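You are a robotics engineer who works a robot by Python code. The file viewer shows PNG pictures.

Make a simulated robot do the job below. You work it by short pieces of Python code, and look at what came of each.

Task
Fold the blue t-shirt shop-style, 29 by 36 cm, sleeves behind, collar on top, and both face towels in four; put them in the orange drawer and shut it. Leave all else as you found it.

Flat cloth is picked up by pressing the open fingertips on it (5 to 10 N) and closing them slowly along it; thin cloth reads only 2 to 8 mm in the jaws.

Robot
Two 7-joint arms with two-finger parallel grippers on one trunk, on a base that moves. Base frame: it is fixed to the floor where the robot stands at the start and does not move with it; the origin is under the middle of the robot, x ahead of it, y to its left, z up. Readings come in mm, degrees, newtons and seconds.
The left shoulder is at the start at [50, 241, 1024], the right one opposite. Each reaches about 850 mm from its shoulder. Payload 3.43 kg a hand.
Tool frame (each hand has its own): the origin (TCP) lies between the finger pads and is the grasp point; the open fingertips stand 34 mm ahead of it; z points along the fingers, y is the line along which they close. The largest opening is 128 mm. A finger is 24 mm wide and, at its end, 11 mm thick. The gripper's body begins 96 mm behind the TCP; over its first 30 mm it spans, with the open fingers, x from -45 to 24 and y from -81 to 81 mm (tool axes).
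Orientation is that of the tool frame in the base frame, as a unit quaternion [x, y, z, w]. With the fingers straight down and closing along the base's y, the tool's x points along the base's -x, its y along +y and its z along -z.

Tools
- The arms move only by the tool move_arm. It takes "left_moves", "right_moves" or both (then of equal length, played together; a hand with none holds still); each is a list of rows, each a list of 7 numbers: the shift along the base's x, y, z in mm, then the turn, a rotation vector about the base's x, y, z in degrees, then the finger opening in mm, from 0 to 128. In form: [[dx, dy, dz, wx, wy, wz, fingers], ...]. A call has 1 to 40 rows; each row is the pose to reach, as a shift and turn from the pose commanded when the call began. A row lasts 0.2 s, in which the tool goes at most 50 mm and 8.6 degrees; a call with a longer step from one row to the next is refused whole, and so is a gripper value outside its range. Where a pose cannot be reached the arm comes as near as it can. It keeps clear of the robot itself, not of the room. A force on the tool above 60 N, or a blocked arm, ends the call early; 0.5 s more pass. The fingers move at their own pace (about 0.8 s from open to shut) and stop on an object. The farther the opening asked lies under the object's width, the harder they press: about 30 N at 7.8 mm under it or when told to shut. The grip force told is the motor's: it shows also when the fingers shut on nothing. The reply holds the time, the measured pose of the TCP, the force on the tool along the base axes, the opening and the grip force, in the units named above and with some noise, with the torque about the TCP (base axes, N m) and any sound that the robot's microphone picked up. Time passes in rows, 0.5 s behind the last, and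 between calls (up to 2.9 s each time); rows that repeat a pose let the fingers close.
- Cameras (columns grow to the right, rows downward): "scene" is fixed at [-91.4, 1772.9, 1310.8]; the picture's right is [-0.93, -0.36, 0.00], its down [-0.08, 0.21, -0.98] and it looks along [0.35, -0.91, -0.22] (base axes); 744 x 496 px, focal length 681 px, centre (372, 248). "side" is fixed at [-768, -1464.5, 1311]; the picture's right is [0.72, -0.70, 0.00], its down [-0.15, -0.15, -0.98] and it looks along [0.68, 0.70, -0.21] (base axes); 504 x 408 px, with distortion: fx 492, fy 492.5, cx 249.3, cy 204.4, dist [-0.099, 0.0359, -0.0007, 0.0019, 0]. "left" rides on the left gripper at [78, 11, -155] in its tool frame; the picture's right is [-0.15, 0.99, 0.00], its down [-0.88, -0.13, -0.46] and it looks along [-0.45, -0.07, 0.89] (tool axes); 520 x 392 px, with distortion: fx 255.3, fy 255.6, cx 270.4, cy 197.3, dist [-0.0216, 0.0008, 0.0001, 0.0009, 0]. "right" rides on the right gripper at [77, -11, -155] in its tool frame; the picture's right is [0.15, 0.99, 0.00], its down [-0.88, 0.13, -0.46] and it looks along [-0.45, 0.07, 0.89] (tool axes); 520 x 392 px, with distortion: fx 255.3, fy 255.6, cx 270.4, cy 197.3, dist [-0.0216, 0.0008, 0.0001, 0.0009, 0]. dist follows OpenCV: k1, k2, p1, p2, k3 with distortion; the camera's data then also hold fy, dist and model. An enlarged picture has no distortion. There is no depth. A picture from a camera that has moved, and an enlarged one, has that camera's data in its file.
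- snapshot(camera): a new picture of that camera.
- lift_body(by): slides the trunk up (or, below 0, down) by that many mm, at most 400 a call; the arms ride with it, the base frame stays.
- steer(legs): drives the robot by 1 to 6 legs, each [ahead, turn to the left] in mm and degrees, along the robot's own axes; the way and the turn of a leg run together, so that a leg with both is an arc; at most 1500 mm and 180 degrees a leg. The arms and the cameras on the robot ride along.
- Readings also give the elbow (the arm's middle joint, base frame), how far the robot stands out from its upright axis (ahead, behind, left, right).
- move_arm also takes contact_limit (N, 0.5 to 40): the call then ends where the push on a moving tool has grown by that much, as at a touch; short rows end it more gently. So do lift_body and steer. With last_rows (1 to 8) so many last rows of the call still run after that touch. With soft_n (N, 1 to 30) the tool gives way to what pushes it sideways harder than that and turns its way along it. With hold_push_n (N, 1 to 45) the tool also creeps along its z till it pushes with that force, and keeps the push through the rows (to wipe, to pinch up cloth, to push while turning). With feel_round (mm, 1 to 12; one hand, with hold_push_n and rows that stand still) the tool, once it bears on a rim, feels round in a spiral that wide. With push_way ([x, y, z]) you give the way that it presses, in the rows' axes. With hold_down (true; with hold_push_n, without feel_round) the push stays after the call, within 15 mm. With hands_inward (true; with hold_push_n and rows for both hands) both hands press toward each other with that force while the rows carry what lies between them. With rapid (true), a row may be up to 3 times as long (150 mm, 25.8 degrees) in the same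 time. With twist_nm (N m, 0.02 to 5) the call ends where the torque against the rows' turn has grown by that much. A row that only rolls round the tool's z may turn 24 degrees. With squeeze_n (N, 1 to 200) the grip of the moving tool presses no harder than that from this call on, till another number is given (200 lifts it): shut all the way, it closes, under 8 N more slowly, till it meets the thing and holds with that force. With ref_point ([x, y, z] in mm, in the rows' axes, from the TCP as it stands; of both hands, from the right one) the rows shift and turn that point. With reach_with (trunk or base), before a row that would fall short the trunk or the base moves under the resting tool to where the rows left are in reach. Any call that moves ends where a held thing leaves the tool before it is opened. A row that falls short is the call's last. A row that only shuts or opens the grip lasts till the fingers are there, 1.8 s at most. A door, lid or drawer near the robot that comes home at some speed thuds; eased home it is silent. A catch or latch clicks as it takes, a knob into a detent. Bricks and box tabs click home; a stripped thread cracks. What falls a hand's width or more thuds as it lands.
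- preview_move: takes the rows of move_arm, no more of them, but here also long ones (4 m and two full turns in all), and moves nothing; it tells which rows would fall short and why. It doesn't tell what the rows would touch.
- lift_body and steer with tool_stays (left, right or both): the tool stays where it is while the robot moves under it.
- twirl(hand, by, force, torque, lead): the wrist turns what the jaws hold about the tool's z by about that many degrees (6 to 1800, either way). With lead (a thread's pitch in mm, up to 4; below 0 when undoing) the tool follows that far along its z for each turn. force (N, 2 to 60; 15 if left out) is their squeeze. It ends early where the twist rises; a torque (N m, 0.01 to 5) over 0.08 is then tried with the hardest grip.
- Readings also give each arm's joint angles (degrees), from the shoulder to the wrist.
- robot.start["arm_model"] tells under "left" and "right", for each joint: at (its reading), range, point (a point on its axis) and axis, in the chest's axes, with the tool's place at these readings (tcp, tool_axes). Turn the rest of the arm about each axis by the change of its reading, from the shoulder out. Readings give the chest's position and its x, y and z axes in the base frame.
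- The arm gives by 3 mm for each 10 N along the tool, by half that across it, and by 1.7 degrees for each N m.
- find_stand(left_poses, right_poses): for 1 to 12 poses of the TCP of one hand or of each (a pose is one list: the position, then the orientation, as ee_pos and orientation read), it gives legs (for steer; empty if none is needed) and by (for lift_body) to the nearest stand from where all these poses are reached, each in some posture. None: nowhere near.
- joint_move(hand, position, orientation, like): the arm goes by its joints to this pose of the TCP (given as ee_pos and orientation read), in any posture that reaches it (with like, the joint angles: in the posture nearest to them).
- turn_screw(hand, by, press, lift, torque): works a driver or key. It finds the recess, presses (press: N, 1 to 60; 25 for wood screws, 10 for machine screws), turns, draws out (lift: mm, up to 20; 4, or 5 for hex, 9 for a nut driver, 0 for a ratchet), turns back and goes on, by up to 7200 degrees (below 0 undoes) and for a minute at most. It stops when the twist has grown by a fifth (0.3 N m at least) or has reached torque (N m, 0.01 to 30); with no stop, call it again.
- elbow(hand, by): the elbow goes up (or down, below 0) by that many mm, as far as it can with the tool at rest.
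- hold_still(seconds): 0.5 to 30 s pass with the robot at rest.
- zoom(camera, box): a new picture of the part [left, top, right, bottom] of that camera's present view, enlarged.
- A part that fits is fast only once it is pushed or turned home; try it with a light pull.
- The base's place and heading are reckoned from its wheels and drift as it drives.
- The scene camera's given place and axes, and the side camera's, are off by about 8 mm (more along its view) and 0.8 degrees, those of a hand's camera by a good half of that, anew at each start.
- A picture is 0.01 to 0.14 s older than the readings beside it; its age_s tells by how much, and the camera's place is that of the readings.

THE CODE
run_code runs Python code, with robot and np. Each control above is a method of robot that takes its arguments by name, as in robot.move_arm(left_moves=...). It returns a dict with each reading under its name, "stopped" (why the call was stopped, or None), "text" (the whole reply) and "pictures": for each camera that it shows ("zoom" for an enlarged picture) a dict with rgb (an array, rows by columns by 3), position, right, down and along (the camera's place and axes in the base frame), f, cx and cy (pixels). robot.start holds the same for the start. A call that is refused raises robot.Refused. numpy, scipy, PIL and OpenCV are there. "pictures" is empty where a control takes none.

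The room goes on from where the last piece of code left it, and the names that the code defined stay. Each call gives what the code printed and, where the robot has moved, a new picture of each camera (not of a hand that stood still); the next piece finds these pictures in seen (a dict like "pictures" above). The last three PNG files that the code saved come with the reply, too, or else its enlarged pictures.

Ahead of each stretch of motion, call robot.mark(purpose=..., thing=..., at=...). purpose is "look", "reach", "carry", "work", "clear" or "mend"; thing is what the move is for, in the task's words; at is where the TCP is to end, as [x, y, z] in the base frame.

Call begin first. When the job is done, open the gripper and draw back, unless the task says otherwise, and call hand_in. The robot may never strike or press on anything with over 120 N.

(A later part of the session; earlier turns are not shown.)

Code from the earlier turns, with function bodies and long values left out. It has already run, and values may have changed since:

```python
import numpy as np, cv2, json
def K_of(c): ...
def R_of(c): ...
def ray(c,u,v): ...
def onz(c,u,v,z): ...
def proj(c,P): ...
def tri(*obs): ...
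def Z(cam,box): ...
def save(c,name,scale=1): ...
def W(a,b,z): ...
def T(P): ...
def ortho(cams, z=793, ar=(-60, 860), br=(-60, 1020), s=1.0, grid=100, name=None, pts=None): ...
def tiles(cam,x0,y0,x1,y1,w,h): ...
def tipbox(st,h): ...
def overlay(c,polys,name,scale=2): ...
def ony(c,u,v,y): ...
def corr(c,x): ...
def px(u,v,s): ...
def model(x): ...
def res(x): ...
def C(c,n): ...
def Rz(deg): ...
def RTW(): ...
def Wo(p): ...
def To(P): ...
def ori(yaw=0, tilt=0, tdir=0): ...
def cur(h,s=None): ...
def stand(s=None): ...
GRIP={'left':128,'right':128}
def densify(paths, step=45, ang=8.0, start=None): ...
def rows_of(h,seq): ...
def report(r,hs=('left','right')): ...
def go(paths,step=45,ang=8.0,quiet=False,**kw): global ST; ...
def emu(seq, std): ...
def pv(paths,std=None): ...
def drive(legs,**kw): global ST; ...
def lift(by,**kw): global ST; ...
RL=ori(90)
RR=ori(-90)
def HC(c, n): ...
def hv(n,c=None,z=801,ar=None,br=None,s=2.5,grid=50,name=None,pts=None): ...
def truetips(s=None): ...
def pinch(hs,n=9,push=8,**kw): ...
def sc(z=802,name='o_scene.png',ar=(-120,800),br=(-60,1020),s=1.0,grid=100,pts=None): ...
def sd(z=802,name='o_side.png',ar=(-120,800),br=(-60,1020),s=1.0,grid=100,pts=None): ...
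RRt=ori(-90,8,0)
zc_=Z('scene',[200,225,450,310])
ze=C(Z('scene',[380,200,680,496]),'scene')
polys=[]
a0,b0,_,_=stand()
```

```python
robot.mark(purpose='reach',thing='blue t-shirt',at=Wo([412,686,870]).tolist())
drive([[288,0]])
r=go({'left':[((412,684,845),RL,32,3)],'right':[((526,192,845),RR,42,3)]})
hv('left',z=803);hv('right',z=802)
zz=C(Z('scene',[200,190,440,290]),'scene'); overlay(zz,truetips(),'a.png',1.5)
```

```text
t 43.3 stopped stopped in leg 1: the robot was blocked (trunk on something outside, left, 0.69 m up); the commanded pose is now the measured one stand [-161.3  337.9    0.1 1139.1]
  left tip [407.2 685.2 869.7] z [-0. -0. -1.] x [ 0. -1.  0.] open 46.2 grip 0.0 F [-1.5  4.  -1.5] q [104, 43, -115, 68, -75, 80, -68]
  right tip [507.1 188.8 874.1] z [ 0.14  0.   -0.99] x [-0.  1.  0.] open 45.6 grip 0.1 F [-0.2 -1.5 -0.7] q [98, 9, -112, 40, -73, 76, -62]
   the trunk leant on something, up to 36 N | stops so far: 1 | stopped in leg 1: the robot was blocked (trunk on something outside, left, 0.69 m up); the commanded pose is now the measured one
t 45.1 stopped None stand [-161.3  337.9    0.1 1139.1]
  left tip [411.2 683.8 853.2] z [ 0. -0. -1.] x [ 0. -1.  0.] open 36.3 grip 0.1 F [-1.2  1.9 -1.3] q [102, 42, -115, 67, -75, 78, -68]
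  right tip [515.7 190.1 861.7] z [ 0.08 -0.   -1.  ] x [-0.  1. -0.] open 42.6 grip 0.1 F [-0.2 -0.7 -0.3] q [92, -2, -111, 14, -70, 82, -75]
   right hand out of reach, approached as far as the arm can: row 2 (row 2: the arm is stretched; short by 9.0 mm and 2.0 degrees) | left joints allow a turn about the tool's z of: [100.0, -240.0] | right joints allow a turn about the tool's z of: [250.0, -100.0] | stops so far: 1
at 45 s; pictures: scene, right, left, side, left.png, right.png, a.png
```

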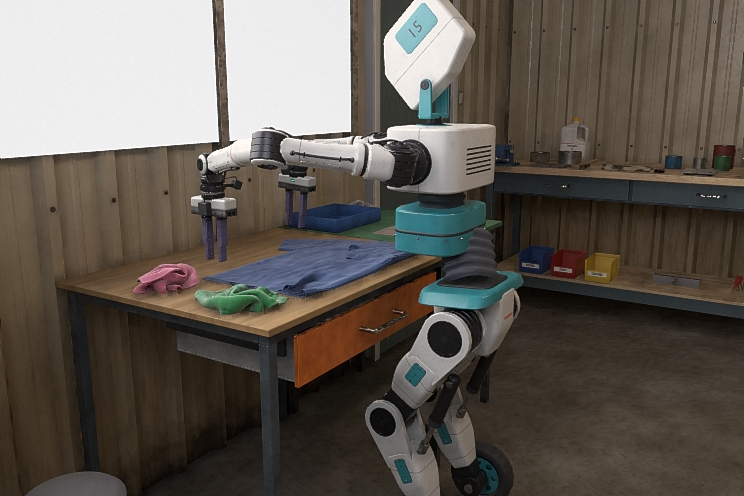

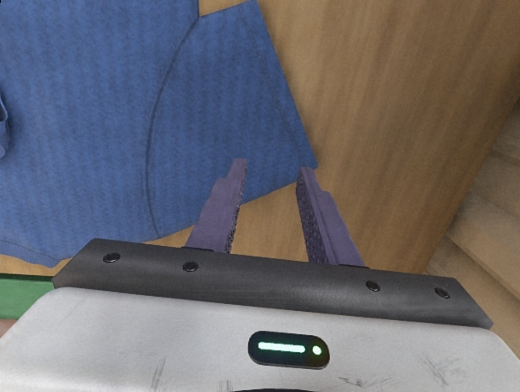

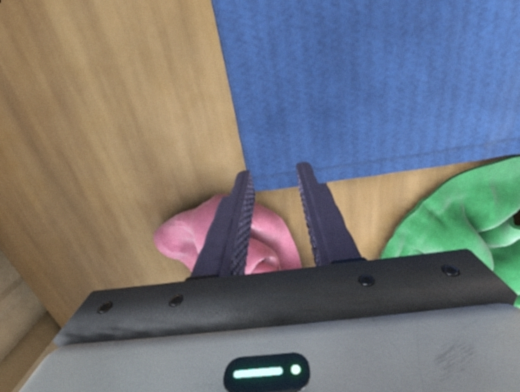

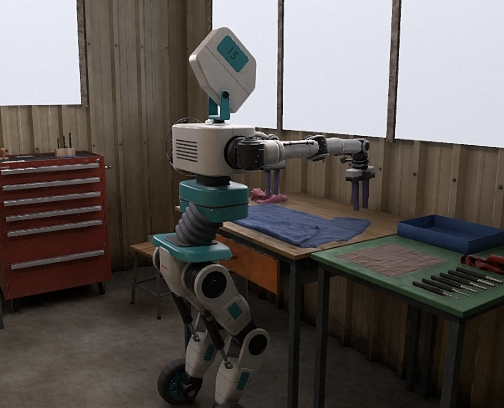

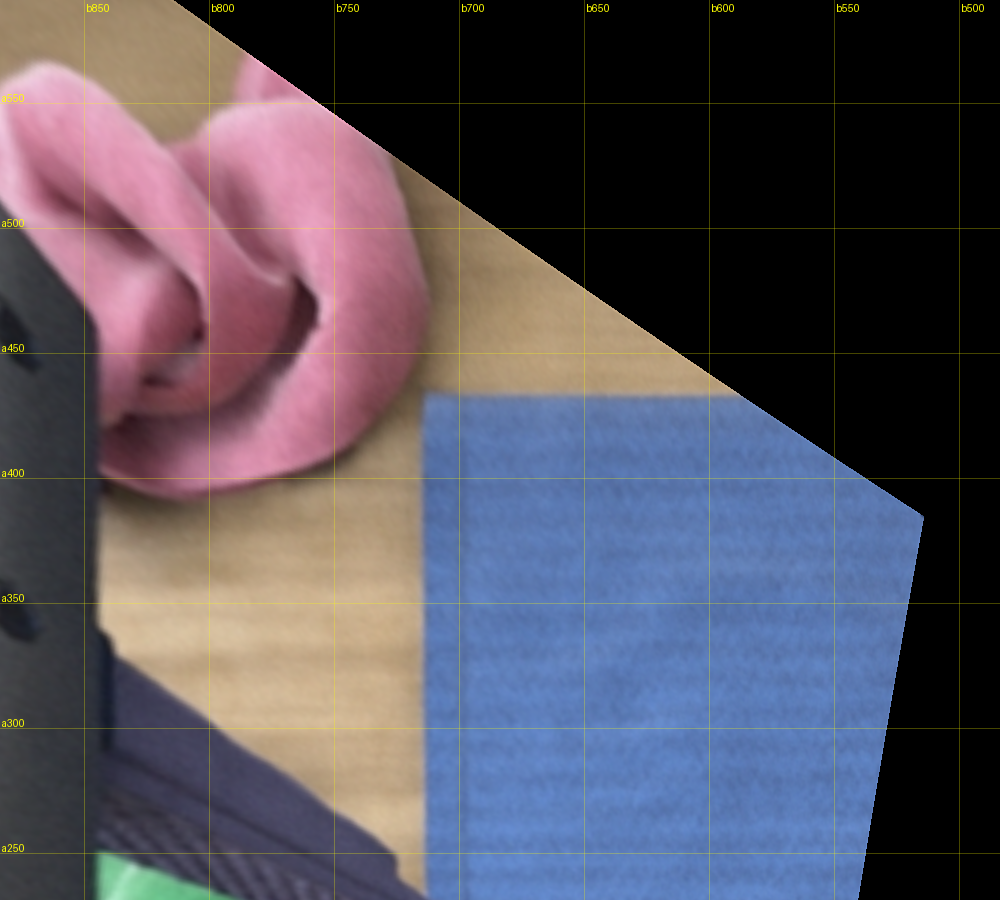

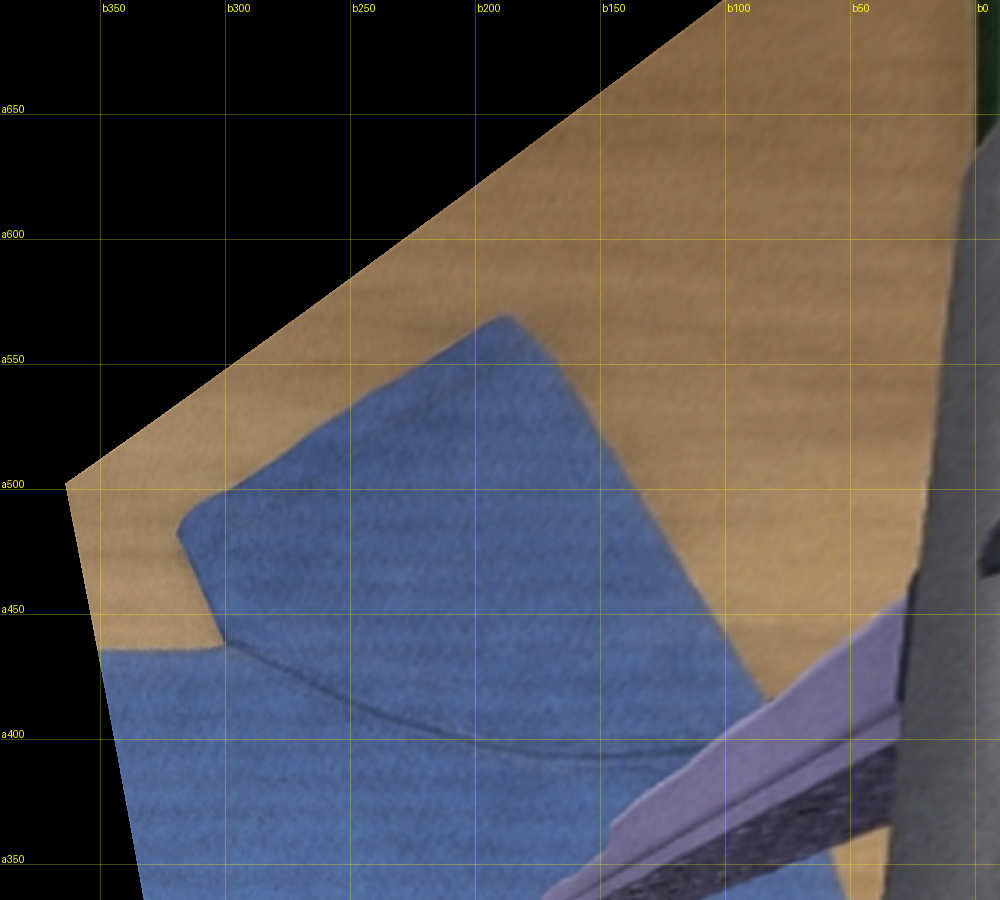

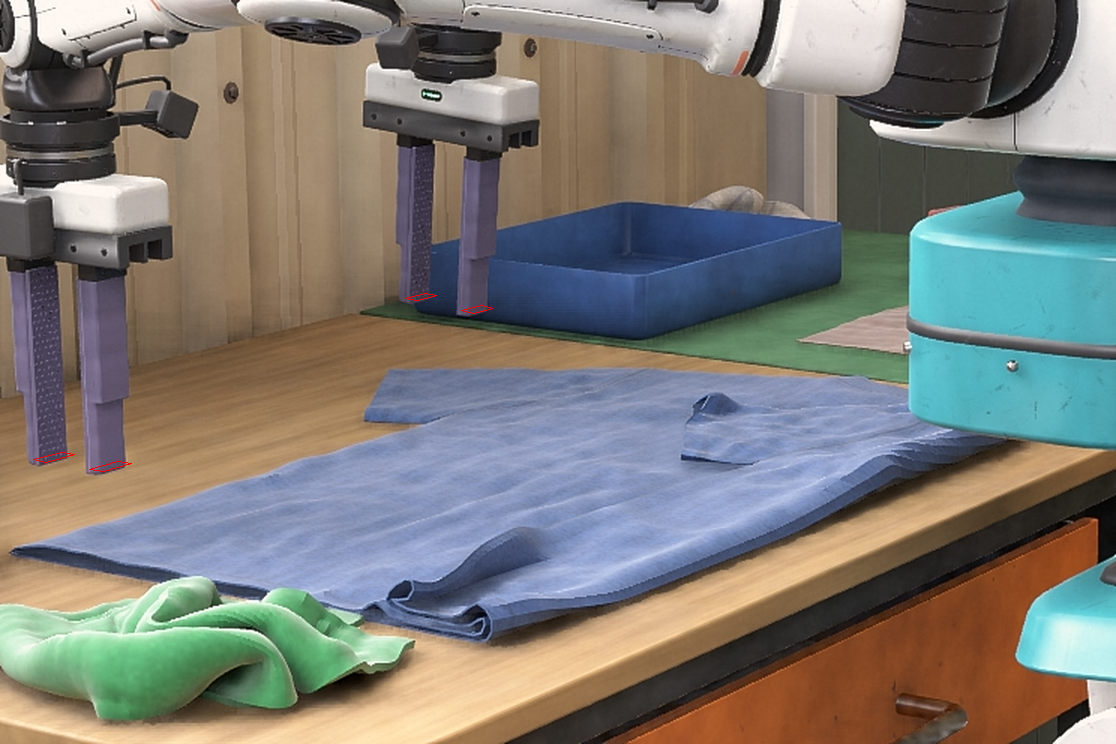

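```python
def hv(n,c=None,z=801,ar=None,br=None,s=2.5,grid=50,name=None,pts=None):
    c=c or robot.snapshot(camera=n)['pictures'][n]; p=cur(n)[0]
    ar=ar or (p[0]-180,p[0]+180); br=br or (p[1]-200,p[1]+200)
    ortho(HC(c,n),z=z,ar=ar,br=br,s=s,grid=grid,name=name or n+'.png',pts=pts); return c
hv('left',z=802);hv('right',z=802)
R20=ori(0,22,0)
pv({'right':[((545,198,850),R20,40),((551,198,806),R20,40),((450,198,960),R20,0),((345,198,1000),R20,0),((230,198,950),ori(0,15,0),0),((165,198,824),ori(0,12,0),0),((115,198,824),ori(0,0,0),0)]})
zc_=Z('scene',[270,250,470,400]); save(zc_,'a.png',1.3)
```

```text
every row is in reach
at 45 s; pictures: scene, side, left.png, right.png, a.png
```

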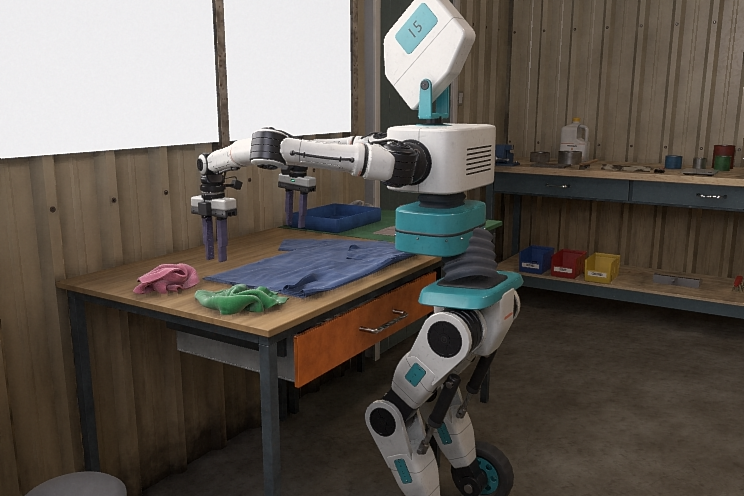

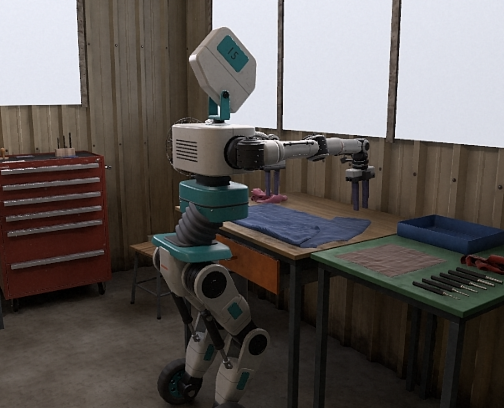

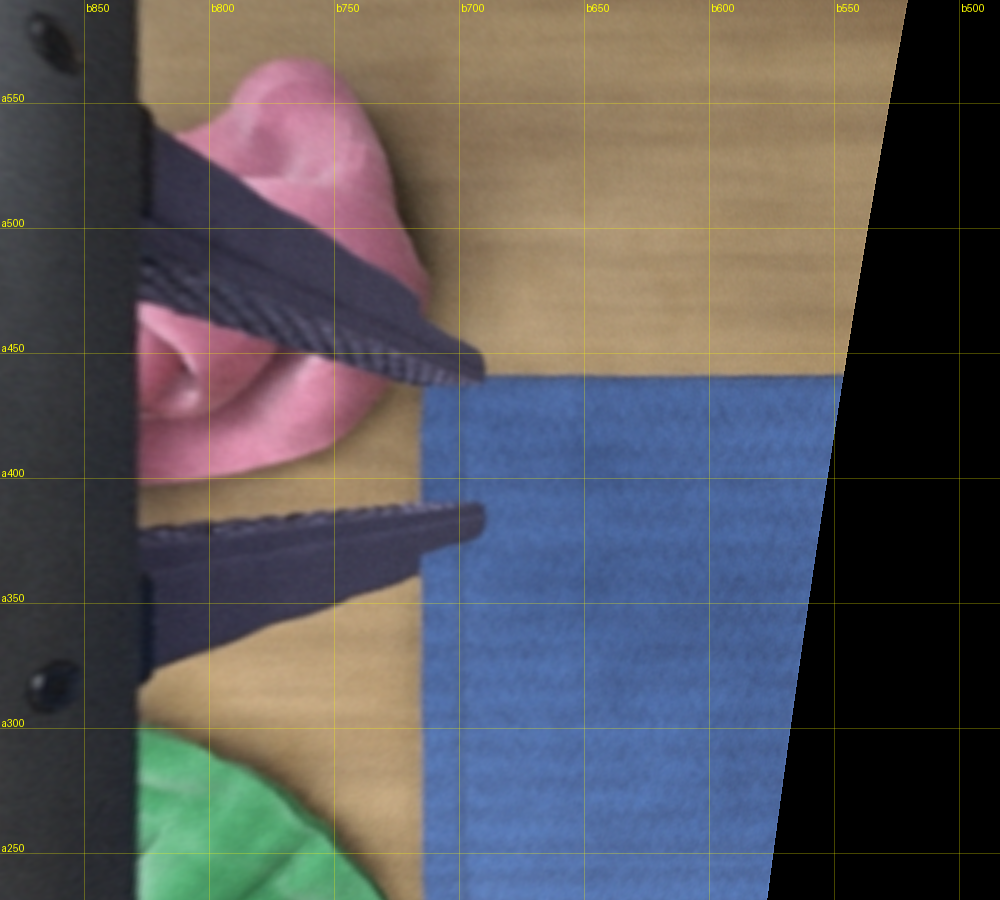

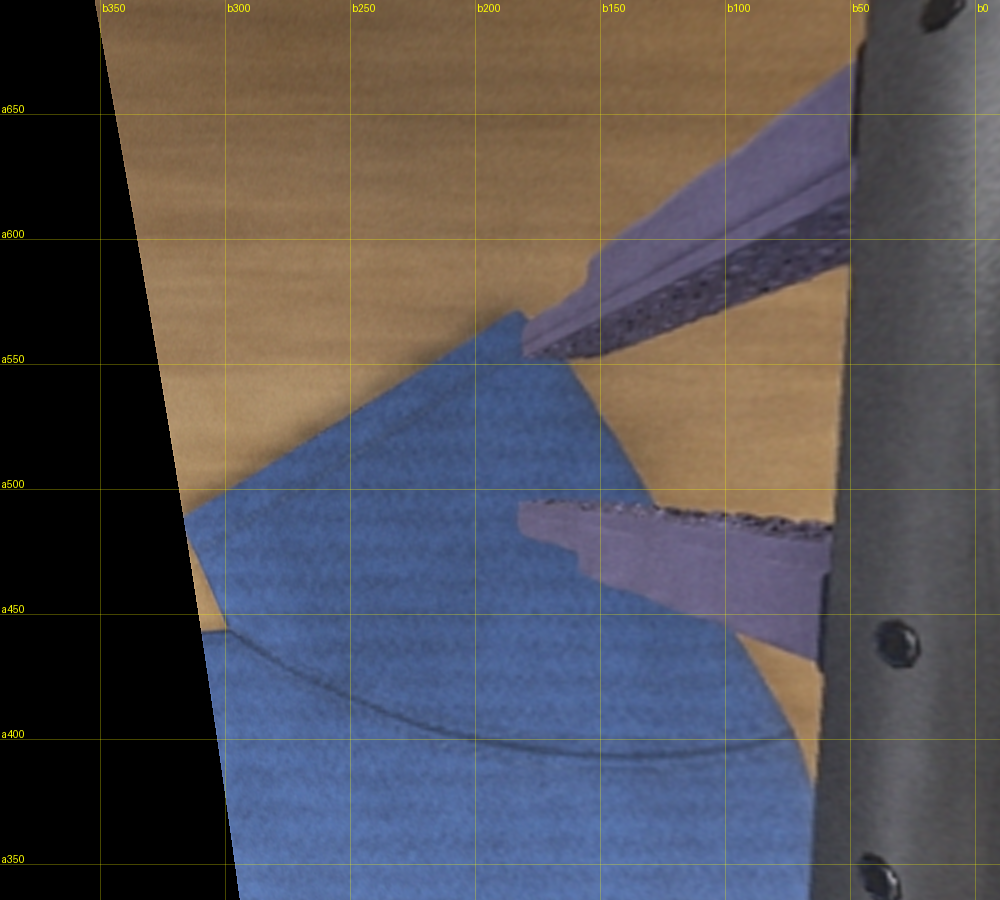

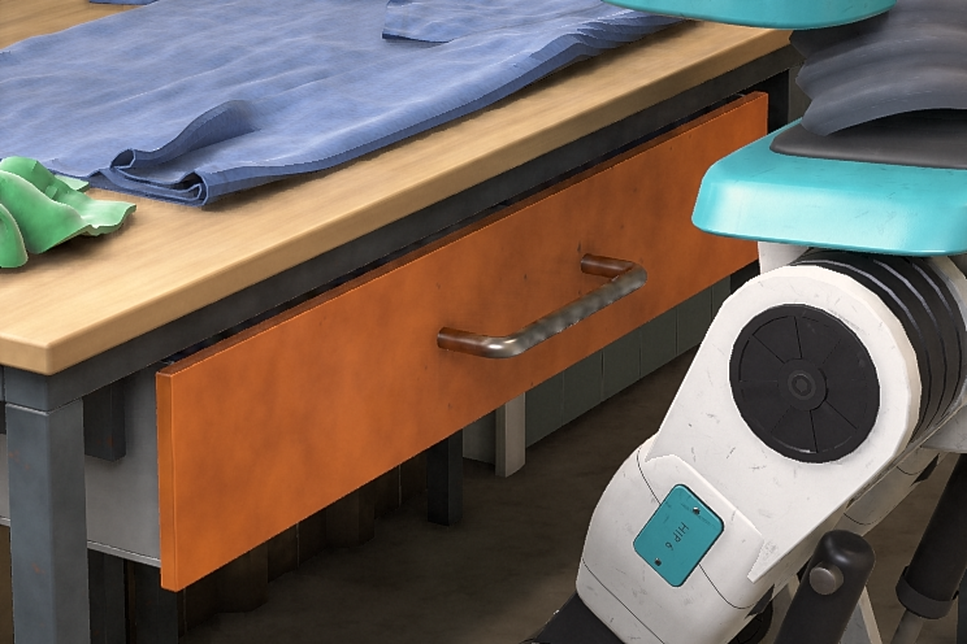

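```python
robot.mark(purpose='reach',thing='blue t-shirt',at=Wo([419,688,835]).tolist())
pl=np.array([419,688,808.]);pr=np.array([552,194,812.])
GRIP['left']=36;GRIP['right']=42
go({'left':[((418,687,835),RL,32),(pl,RL,32,2)],'right':[((545,194,840),R20,40),(pr,R20,40,2)]},ang=8.4,quiet=True)
r=go({'left':[(pl,RL,32,6),(pl+[-14,0,0],RL,0,8),(pl+[-14,0,0],RL,0,3)],'right':[(pr,R20,40,6),(pr+[-4,0,0],R20,0,8),(pr+[-4,0,0],R20,0,3)]},hold_push_n=8,push_way=[0,0,-1])
za_=Z('left',[190,100,370,260]); zb_=Z('right',[190,100,370,260])
```

```text
t 51.7 stopped None stand [-161.3  337.9    0.1 1139.1]
  left tip [407.5 687.3 801.8] z [ 0.  0. -1.] x [-0. -1. -0.] open 2.1 grip 11.7 F [3.2 2.9 7.7] q [96, 42, -115, 67, -77, 72, -68]
  right tip [548.9 194.5 806.7] z [ 0.39  0.   -0.92] x [-0.92  0.   -0.39] open 4.2 grip 4.0 F [0.9 0.5 7.7] q [91, 13, -114, 51, -89, 54, -138]
   left joints allow a turn about the tool's z of: [100.0, -240.0] | right joints allow a turn about the tool's z of: [310.0, -30.0] | stops so far: 1
at 52 s; pictures: scene, right, left, side, 092_zoom.png, 093_zoom.png
```

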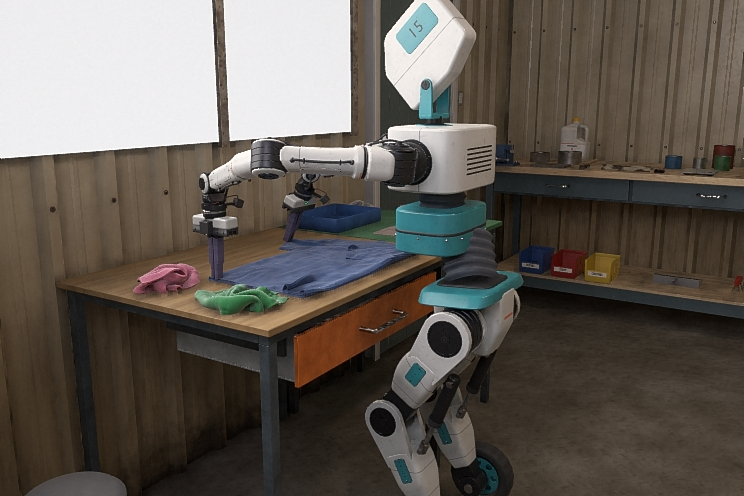

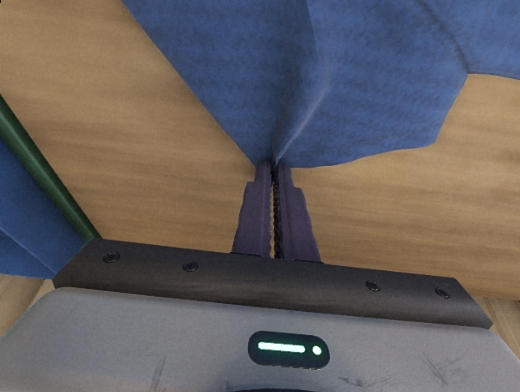

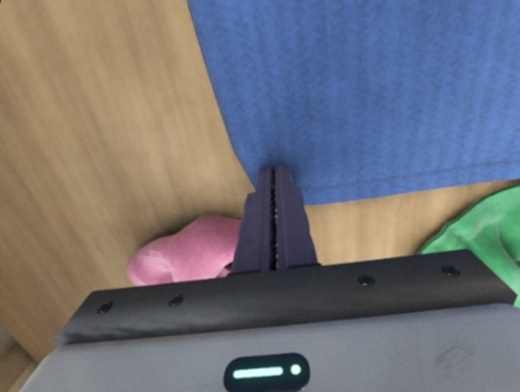

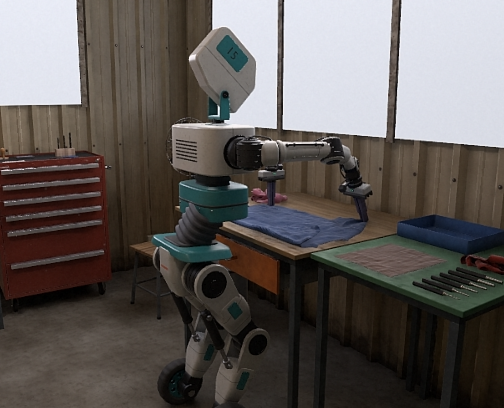

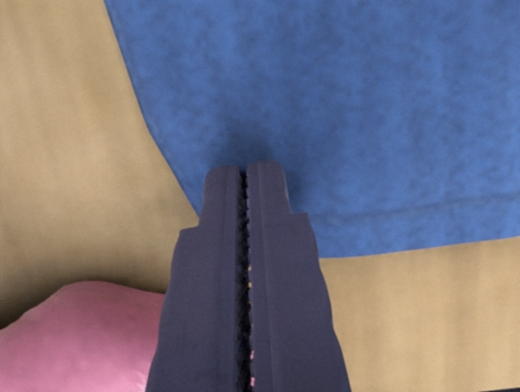

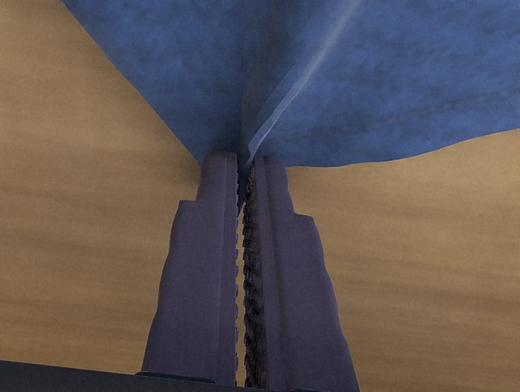

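```python
robot.mark(purpose='work',thing='blue t-shirt',at=Wo([398,688,865]).tolist())
pl=cur('left')[0];pr=cur('right')[0]
r=go({'left':[(pl,RL,0,2),((400,688,832),RL,0,3)],'right':[(pr,R20,0,2),((535,194,855),R20,0,3)]},squeeze_n=30)
zc_=Z('scene',[170,200,370,310]); za_=Z('left',[190,100,370,260]);
```

```text
t 53.2 stopped stopped in row 5 (left hand): the held thing left the tool; the commanded pose is now the measured one stand [-161.3  337.9    0.1 1139.1]
  left tip [397.4 689.3 824.9] z [-0. -0. -1.] x [-0. -1.  0.] open 0.0 grip 0.0 F [ 1.2  0.9 -0.5] q [99, 45, -115, 71, -78, 75, -67]
  right tip [533.3 193.6 849.7] z [ 0.36 -0.01 -0.93] x [-0.93 -0.   -0.36] open 4.2 grip 3.9 F [-0.6 -0.1  0. ] q [97, 16, -114, 57, -88, 60, -136]
   left joints allow a turn about the tool's z of: [100.0, -240.0] | right joints allow a turn about the tool's z of: [310.0, -30.0] | stops so far: 1 | stopped in row 5 (left hand): the held thing left the tool; the commanded pose is now the measured one
at 53 s; pictures: scene, right, left, side, 096_zoom.png, 097_zoom.png
```

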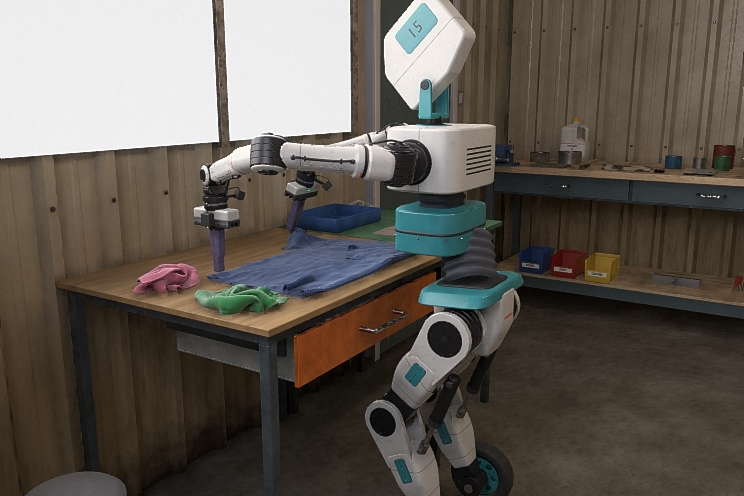

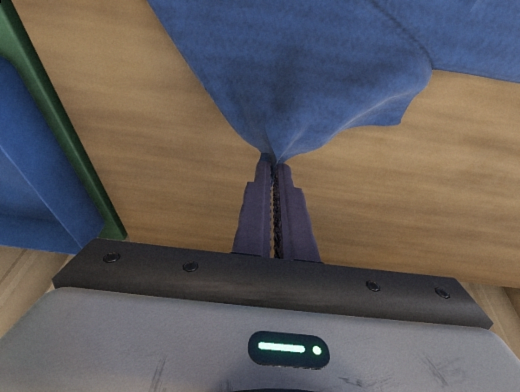

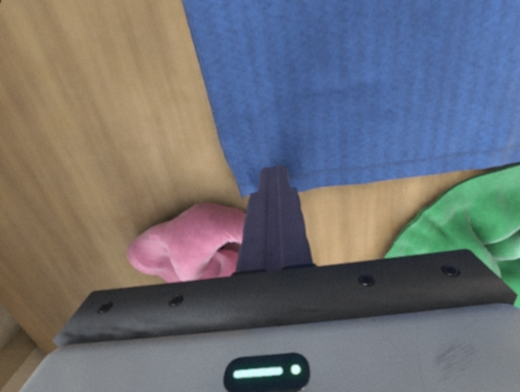

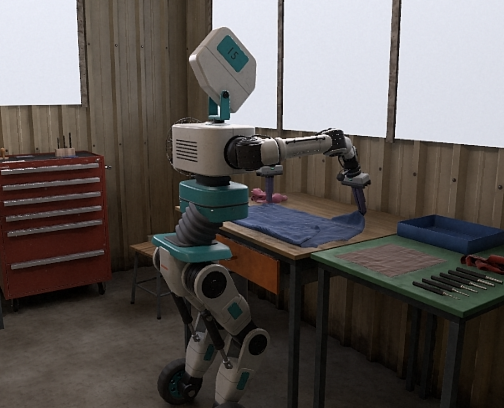

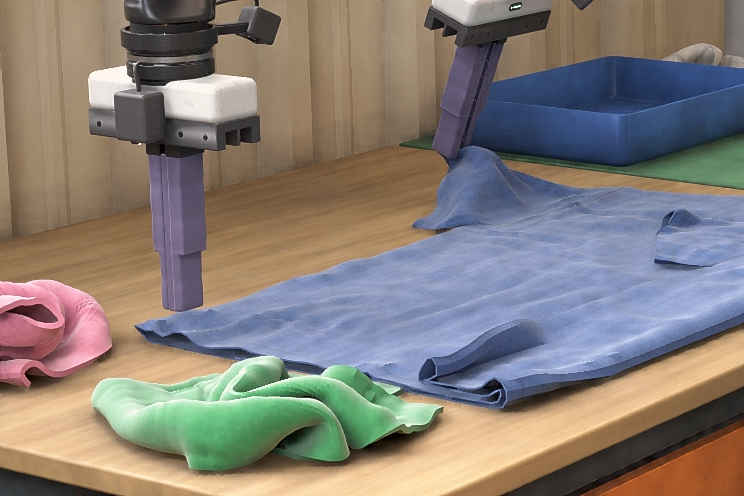

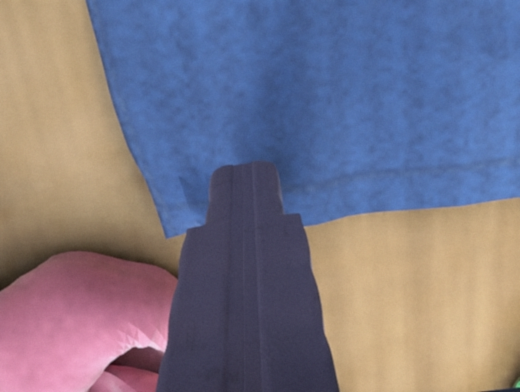

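```python
c=hv('left',z=802,ar=(300,500),br=(600,800),s=4,grid=25)
```

```text
at 53 s; pictures: left.png
```

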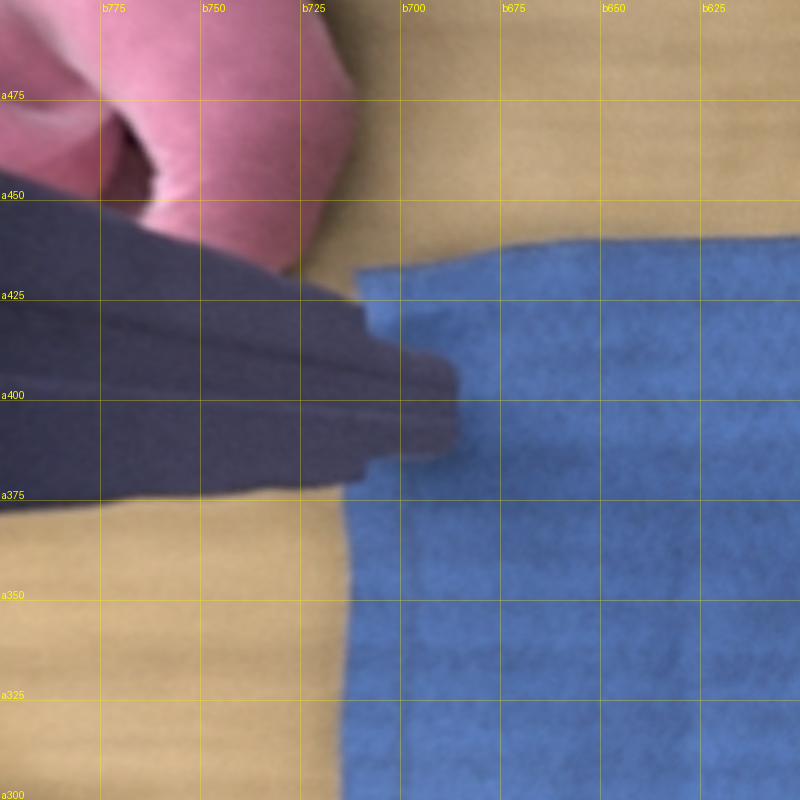

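```python
robot.mark(purpose='mend',thing='blue t-shirt',at=Wo([407,686,835]).tolist())
pl=np.array([407,686,809.])
go({'left':[((404,687,822),RL,46,2),(pl,RL,46,2)]},quiet=True)
r=go({'left':[(pl,RL,46,5),(pl+[-12,0,0],RL,10,10),(pl+[-13,0,0],RL,0,1),(pl+[-13,0,0],RL,0,2)]},hold_push_n=8)
za_=Z('left',[190,100,370,260])
```

```text
t 58.5 stopped None stand [-161.3  337.9    0.1 1139.1]
  left tip [396.1 685.3 801.9] z [ 0.01  0.   -1.  ] x [ 0.01 -1.   -0.  ] open 4.2 grip 9.1 F [1.6 2.3 7.4] q [97, 45, -115, 72, -79, 72, -65]
   left joints allow a turn about the tool's z of: [100.0, -240.0] | stops so far: 1
at 58 s; pictures: scene, left, side, 102_zoom.png
```

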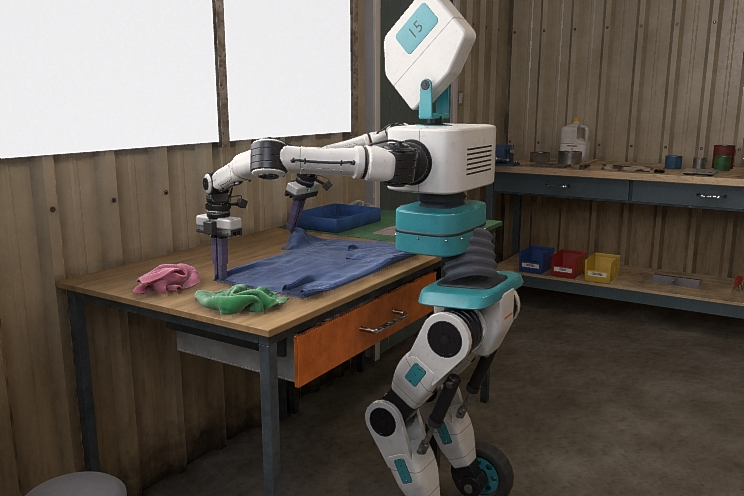

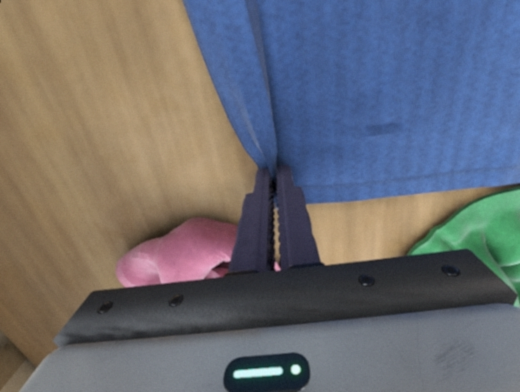

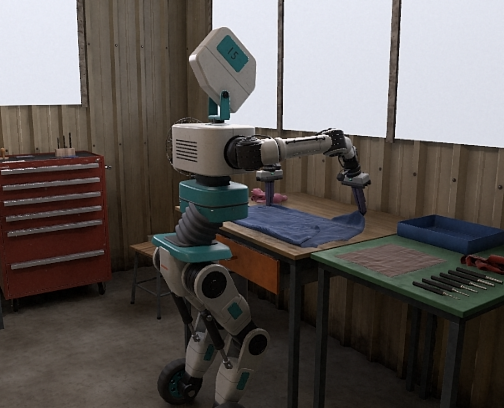

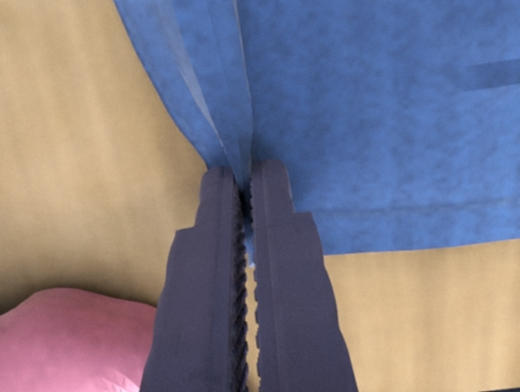

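```python
robot.mark(purpose='work',thing='blue t-shirt',at=Wo([316,686,850]).tolist())
r=go({'left':[((385,686,832),RL,0,2),((355,686,866),RL,0,2),((330,686,884),RL,0,3)],
      'right':[((495,193,905),R20,0,2),((425,192,972),R20,0,2),((345,191,1000),R20,0,3)]})
if not r['stopped']:
    R15=ori(0,15,0)
    r=go({'left':[((324,686,868),RL,0,2),((320,686,846),RL,0,2),((317,686,826),RL,0,2),((315,686,814),RL,0,2)],
      'right':[((280,191,968),R20,0,2),((222,192,922),R20,0,2),((182,193,865),R15,0,2),((170,193,828),R15,0,2)]})
hv('left',z=805,ar=(20,480),br=(480,860),s=2);hv('right',z=808,ar=(-40,420),br=(-20,400),s=2)
zc_=Z('scene',[180,210,430,310]); save(zc_,'a.png',1.5)
```

```text
t 60.5 stopped None stand [-161.3  337.9    0.1 1138.2]
  left tip [328.4 687.4 878.7] z [ 0.  0. -1.] x [-0. -1.  0.] open 4.2 grip 9.3 F [-1.6  1.7 -2.1] q [108, 57, -113, 93, -80, 82, -57]
  right tip [345.4 191.5 999.7] z [ 0.37 -0.   -0.93] x [-0.93 -0.   -0.37] open 3.9 grip 3.9 F [ 0.  -0.1 -2.7] q [124, 37, -110, 110, -85, 75, -110]
   left joints allow a turn about the tool's z of: [110.0, -230.0] | right joints allow a turn about the tool's z of: [280.0, -60.0] | stops so far: 1
t 62.6 stopped None stand [-161.3  337.9    0.1 1139. ]
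  left tip [314.7 685.8 814.2] z [-0. -0. -1.] x [-0. -1.  0.] open 4.2 grip 9.2 F [-0.3  0.7 -0.4] q [102, 58, -116, 95, -85, 74, -55]
  right tip [169.4 192.8 828.6] z [ 0.26  0.   -0.96] x [-0.96  0.   -0.26] open 4.2 grip 4.2 F [-0.5 -0.7 -0.8] q [110, 38, -122, 142, -112, 69, -72]
   left joints allow a turn about the tool's z of: [110.0, -230.0] | right joints allow a turn about the tool's z of: [260.0, -110.0] | stops so far: 1
at 63 s; pictures: scene, right, left, side, left.png, right.png, a.png
```

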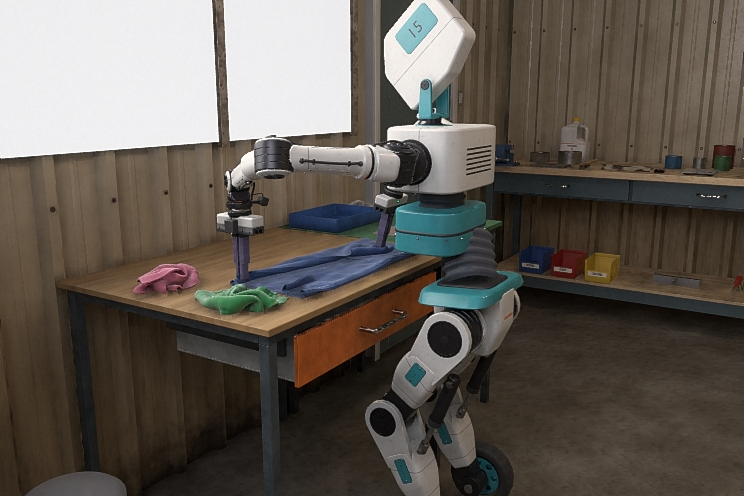

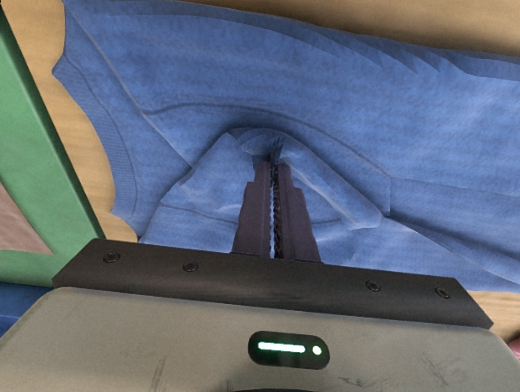

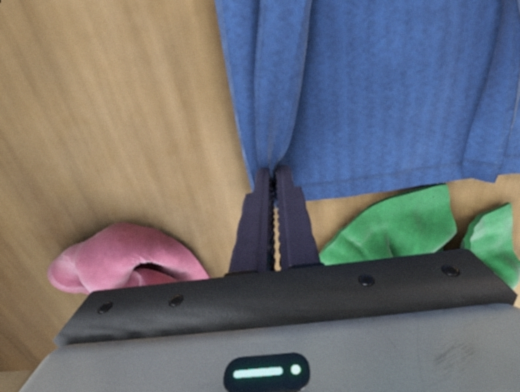

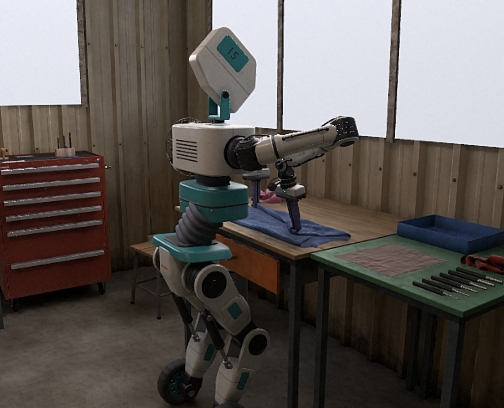

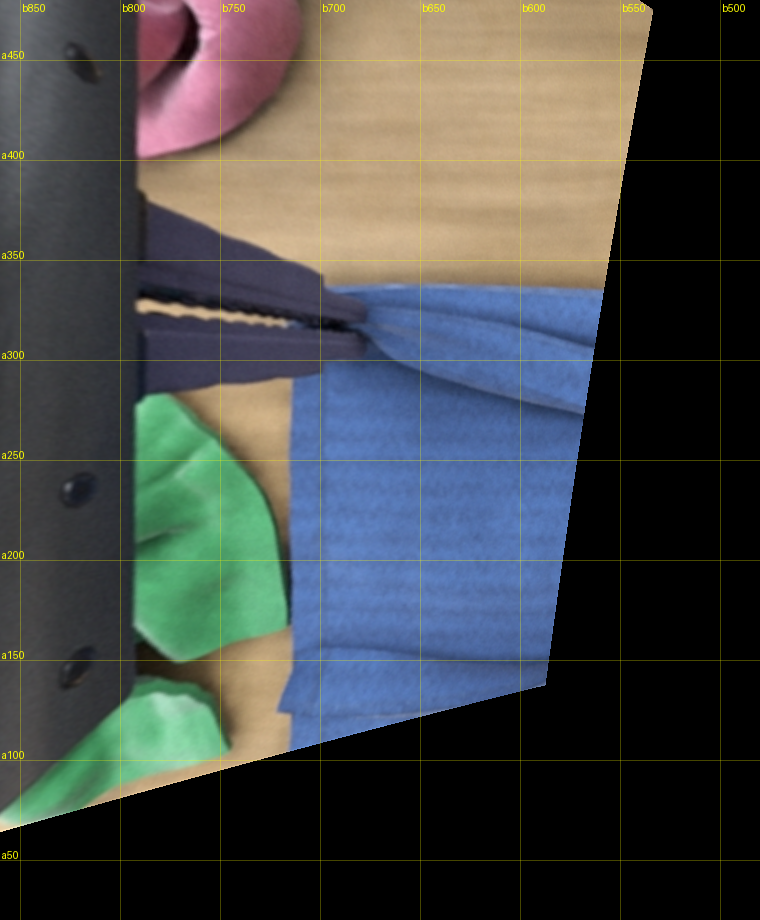

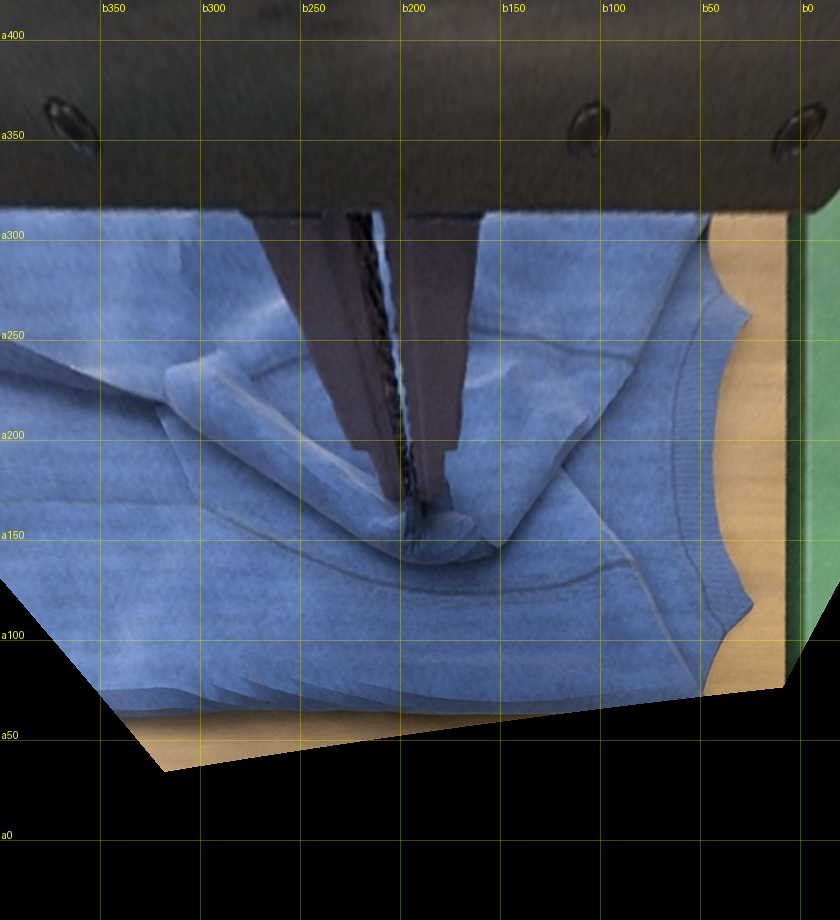

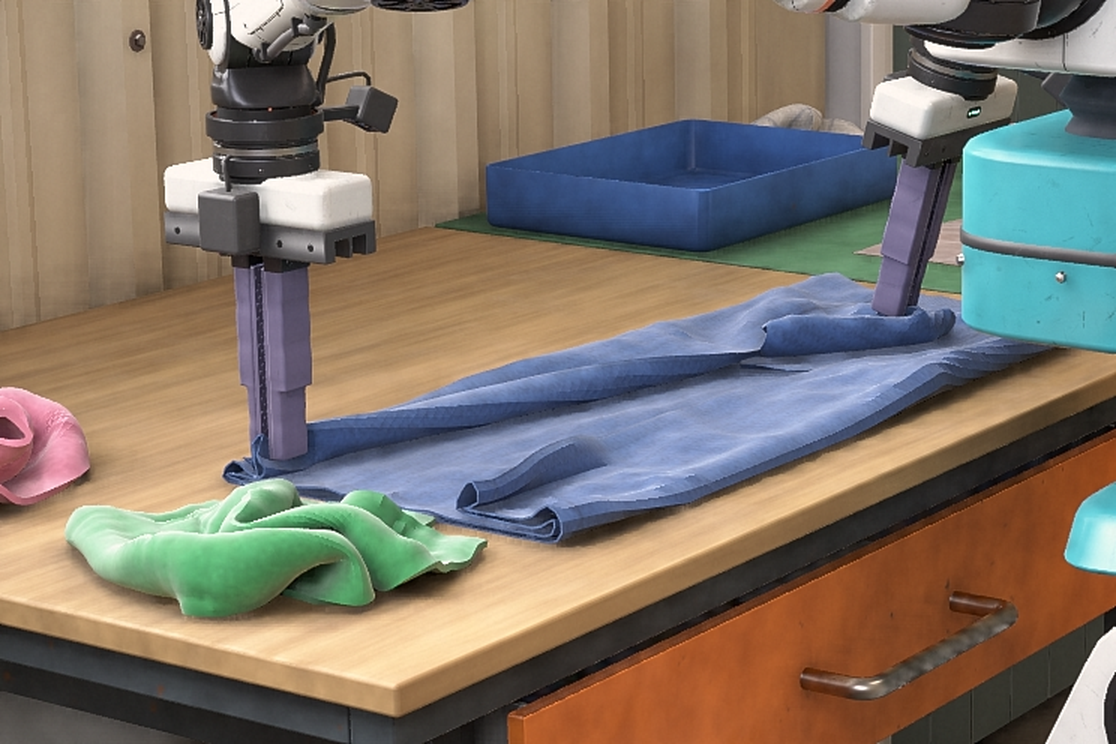

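```python
sd(z=802,ar=(-40,480),br=(-60,800),s=1.3,grid=50); sc(z=802,ar=(-40,480),br=(-60,800),s=1.3,grid=50)
```

```text
at 63 s; pictures: o_side.png, o_scene.png
```

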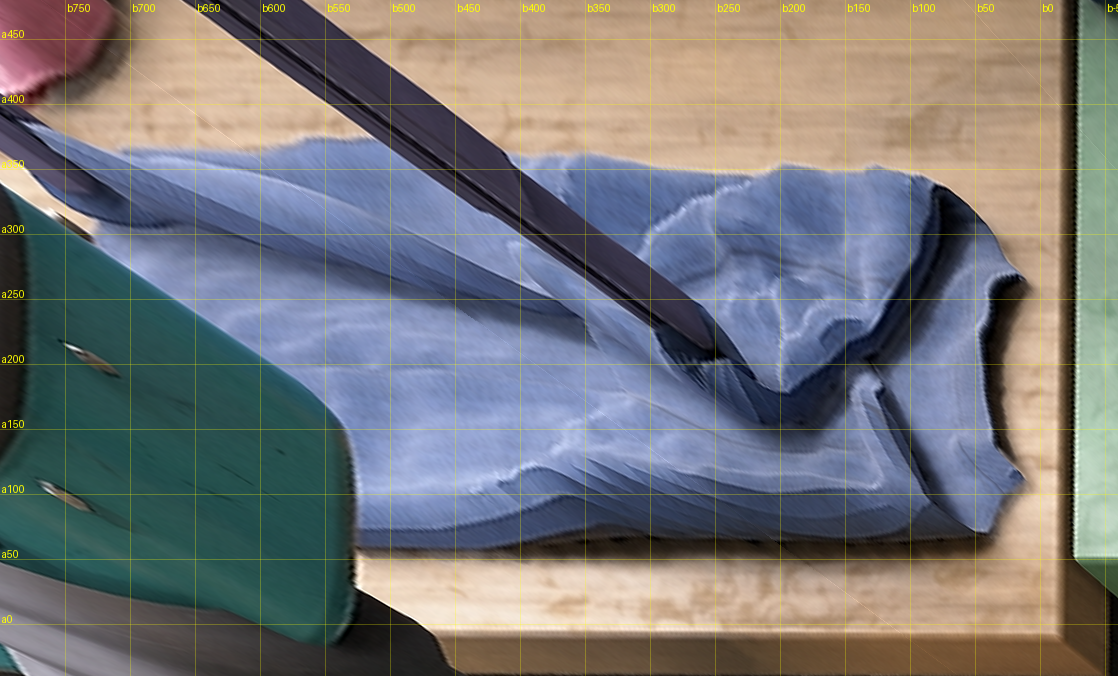

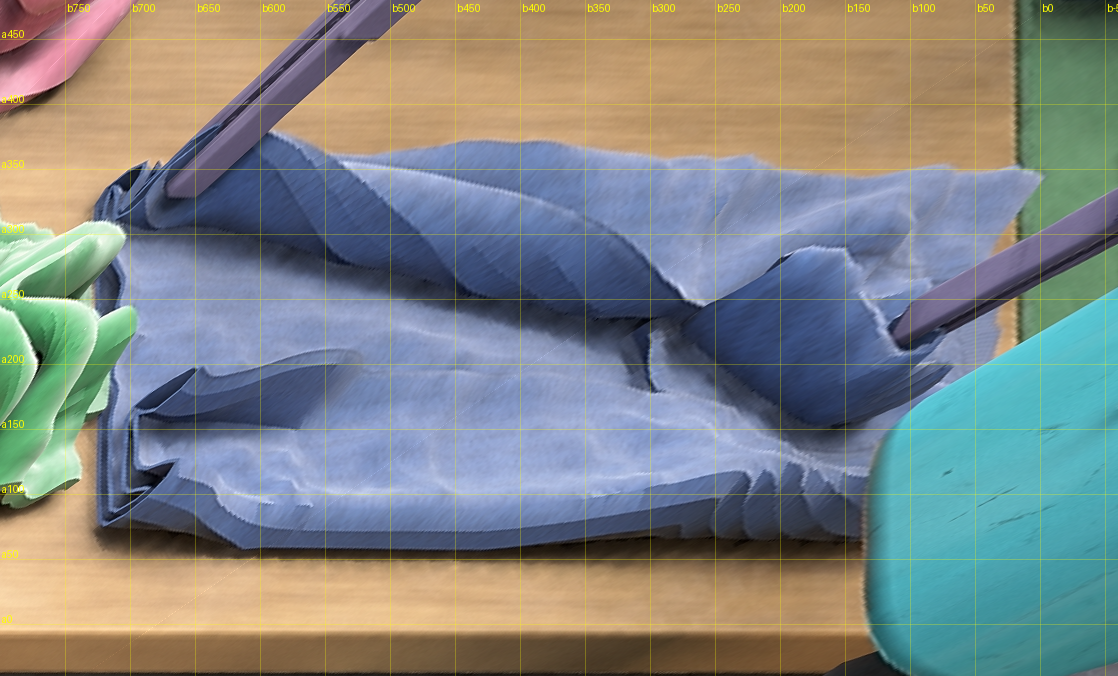

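```python
robot.mark(purpose='work',thing='blue t-shirt',at=Wo([336,686,850]).tolist())
r=go({'left':[((322,686,835),RL,0,2),((338,686,858),RL,0,3),((340,686,845),RL,0,2),((338,686,828),RL,0,2),((336,686,814),RL,0,2)],
      'right':[((205,193,895),R15,0,2),((310,192,965),R15,0,3),((268,192,925),R15,0,2),((232,193,872),R15,0,2),((213,193,826),R15,0,2)]})
hv('left',z=805,ar=(20,480),br=(480,860),s=2);hv('right',z=806,ar=(-40,420),br=(-20,400),s=2)
sd(z=808,ar=(-40,480),br=(-60,800),s=1.3,grid=50)
```

```text
t 65.6 stopped None stand [-161.3  337.9    0.1 1138.3]
  left tip [335.7 686.1 814. ] z [-0. -0. -1.] x [ 0.01 -1.    0.  ] open 4.2 grip 8.8 F [-1.5  2.1 -0.6] q [101, 55, -116, 90, -83, 74, -57]
  right tip [212.9 192.7 825.1] z [ 0.26 -0.   -0.97] x [-0.97  0.   -0.26] open 3.9 grip 4.3 F [-1.3 -1.1 -0.2] q [110, 38, -123, 134, -108, 66, -81]
   left joints allow a turn about the tool's z of: [110.0, -230.0] | right joints allow a turn about the tool's z of: [280.0, -100.0] | stops so far: 1
at 66 s; pictures: scene, right, left, side, left.png, right.png, o_side.png
```

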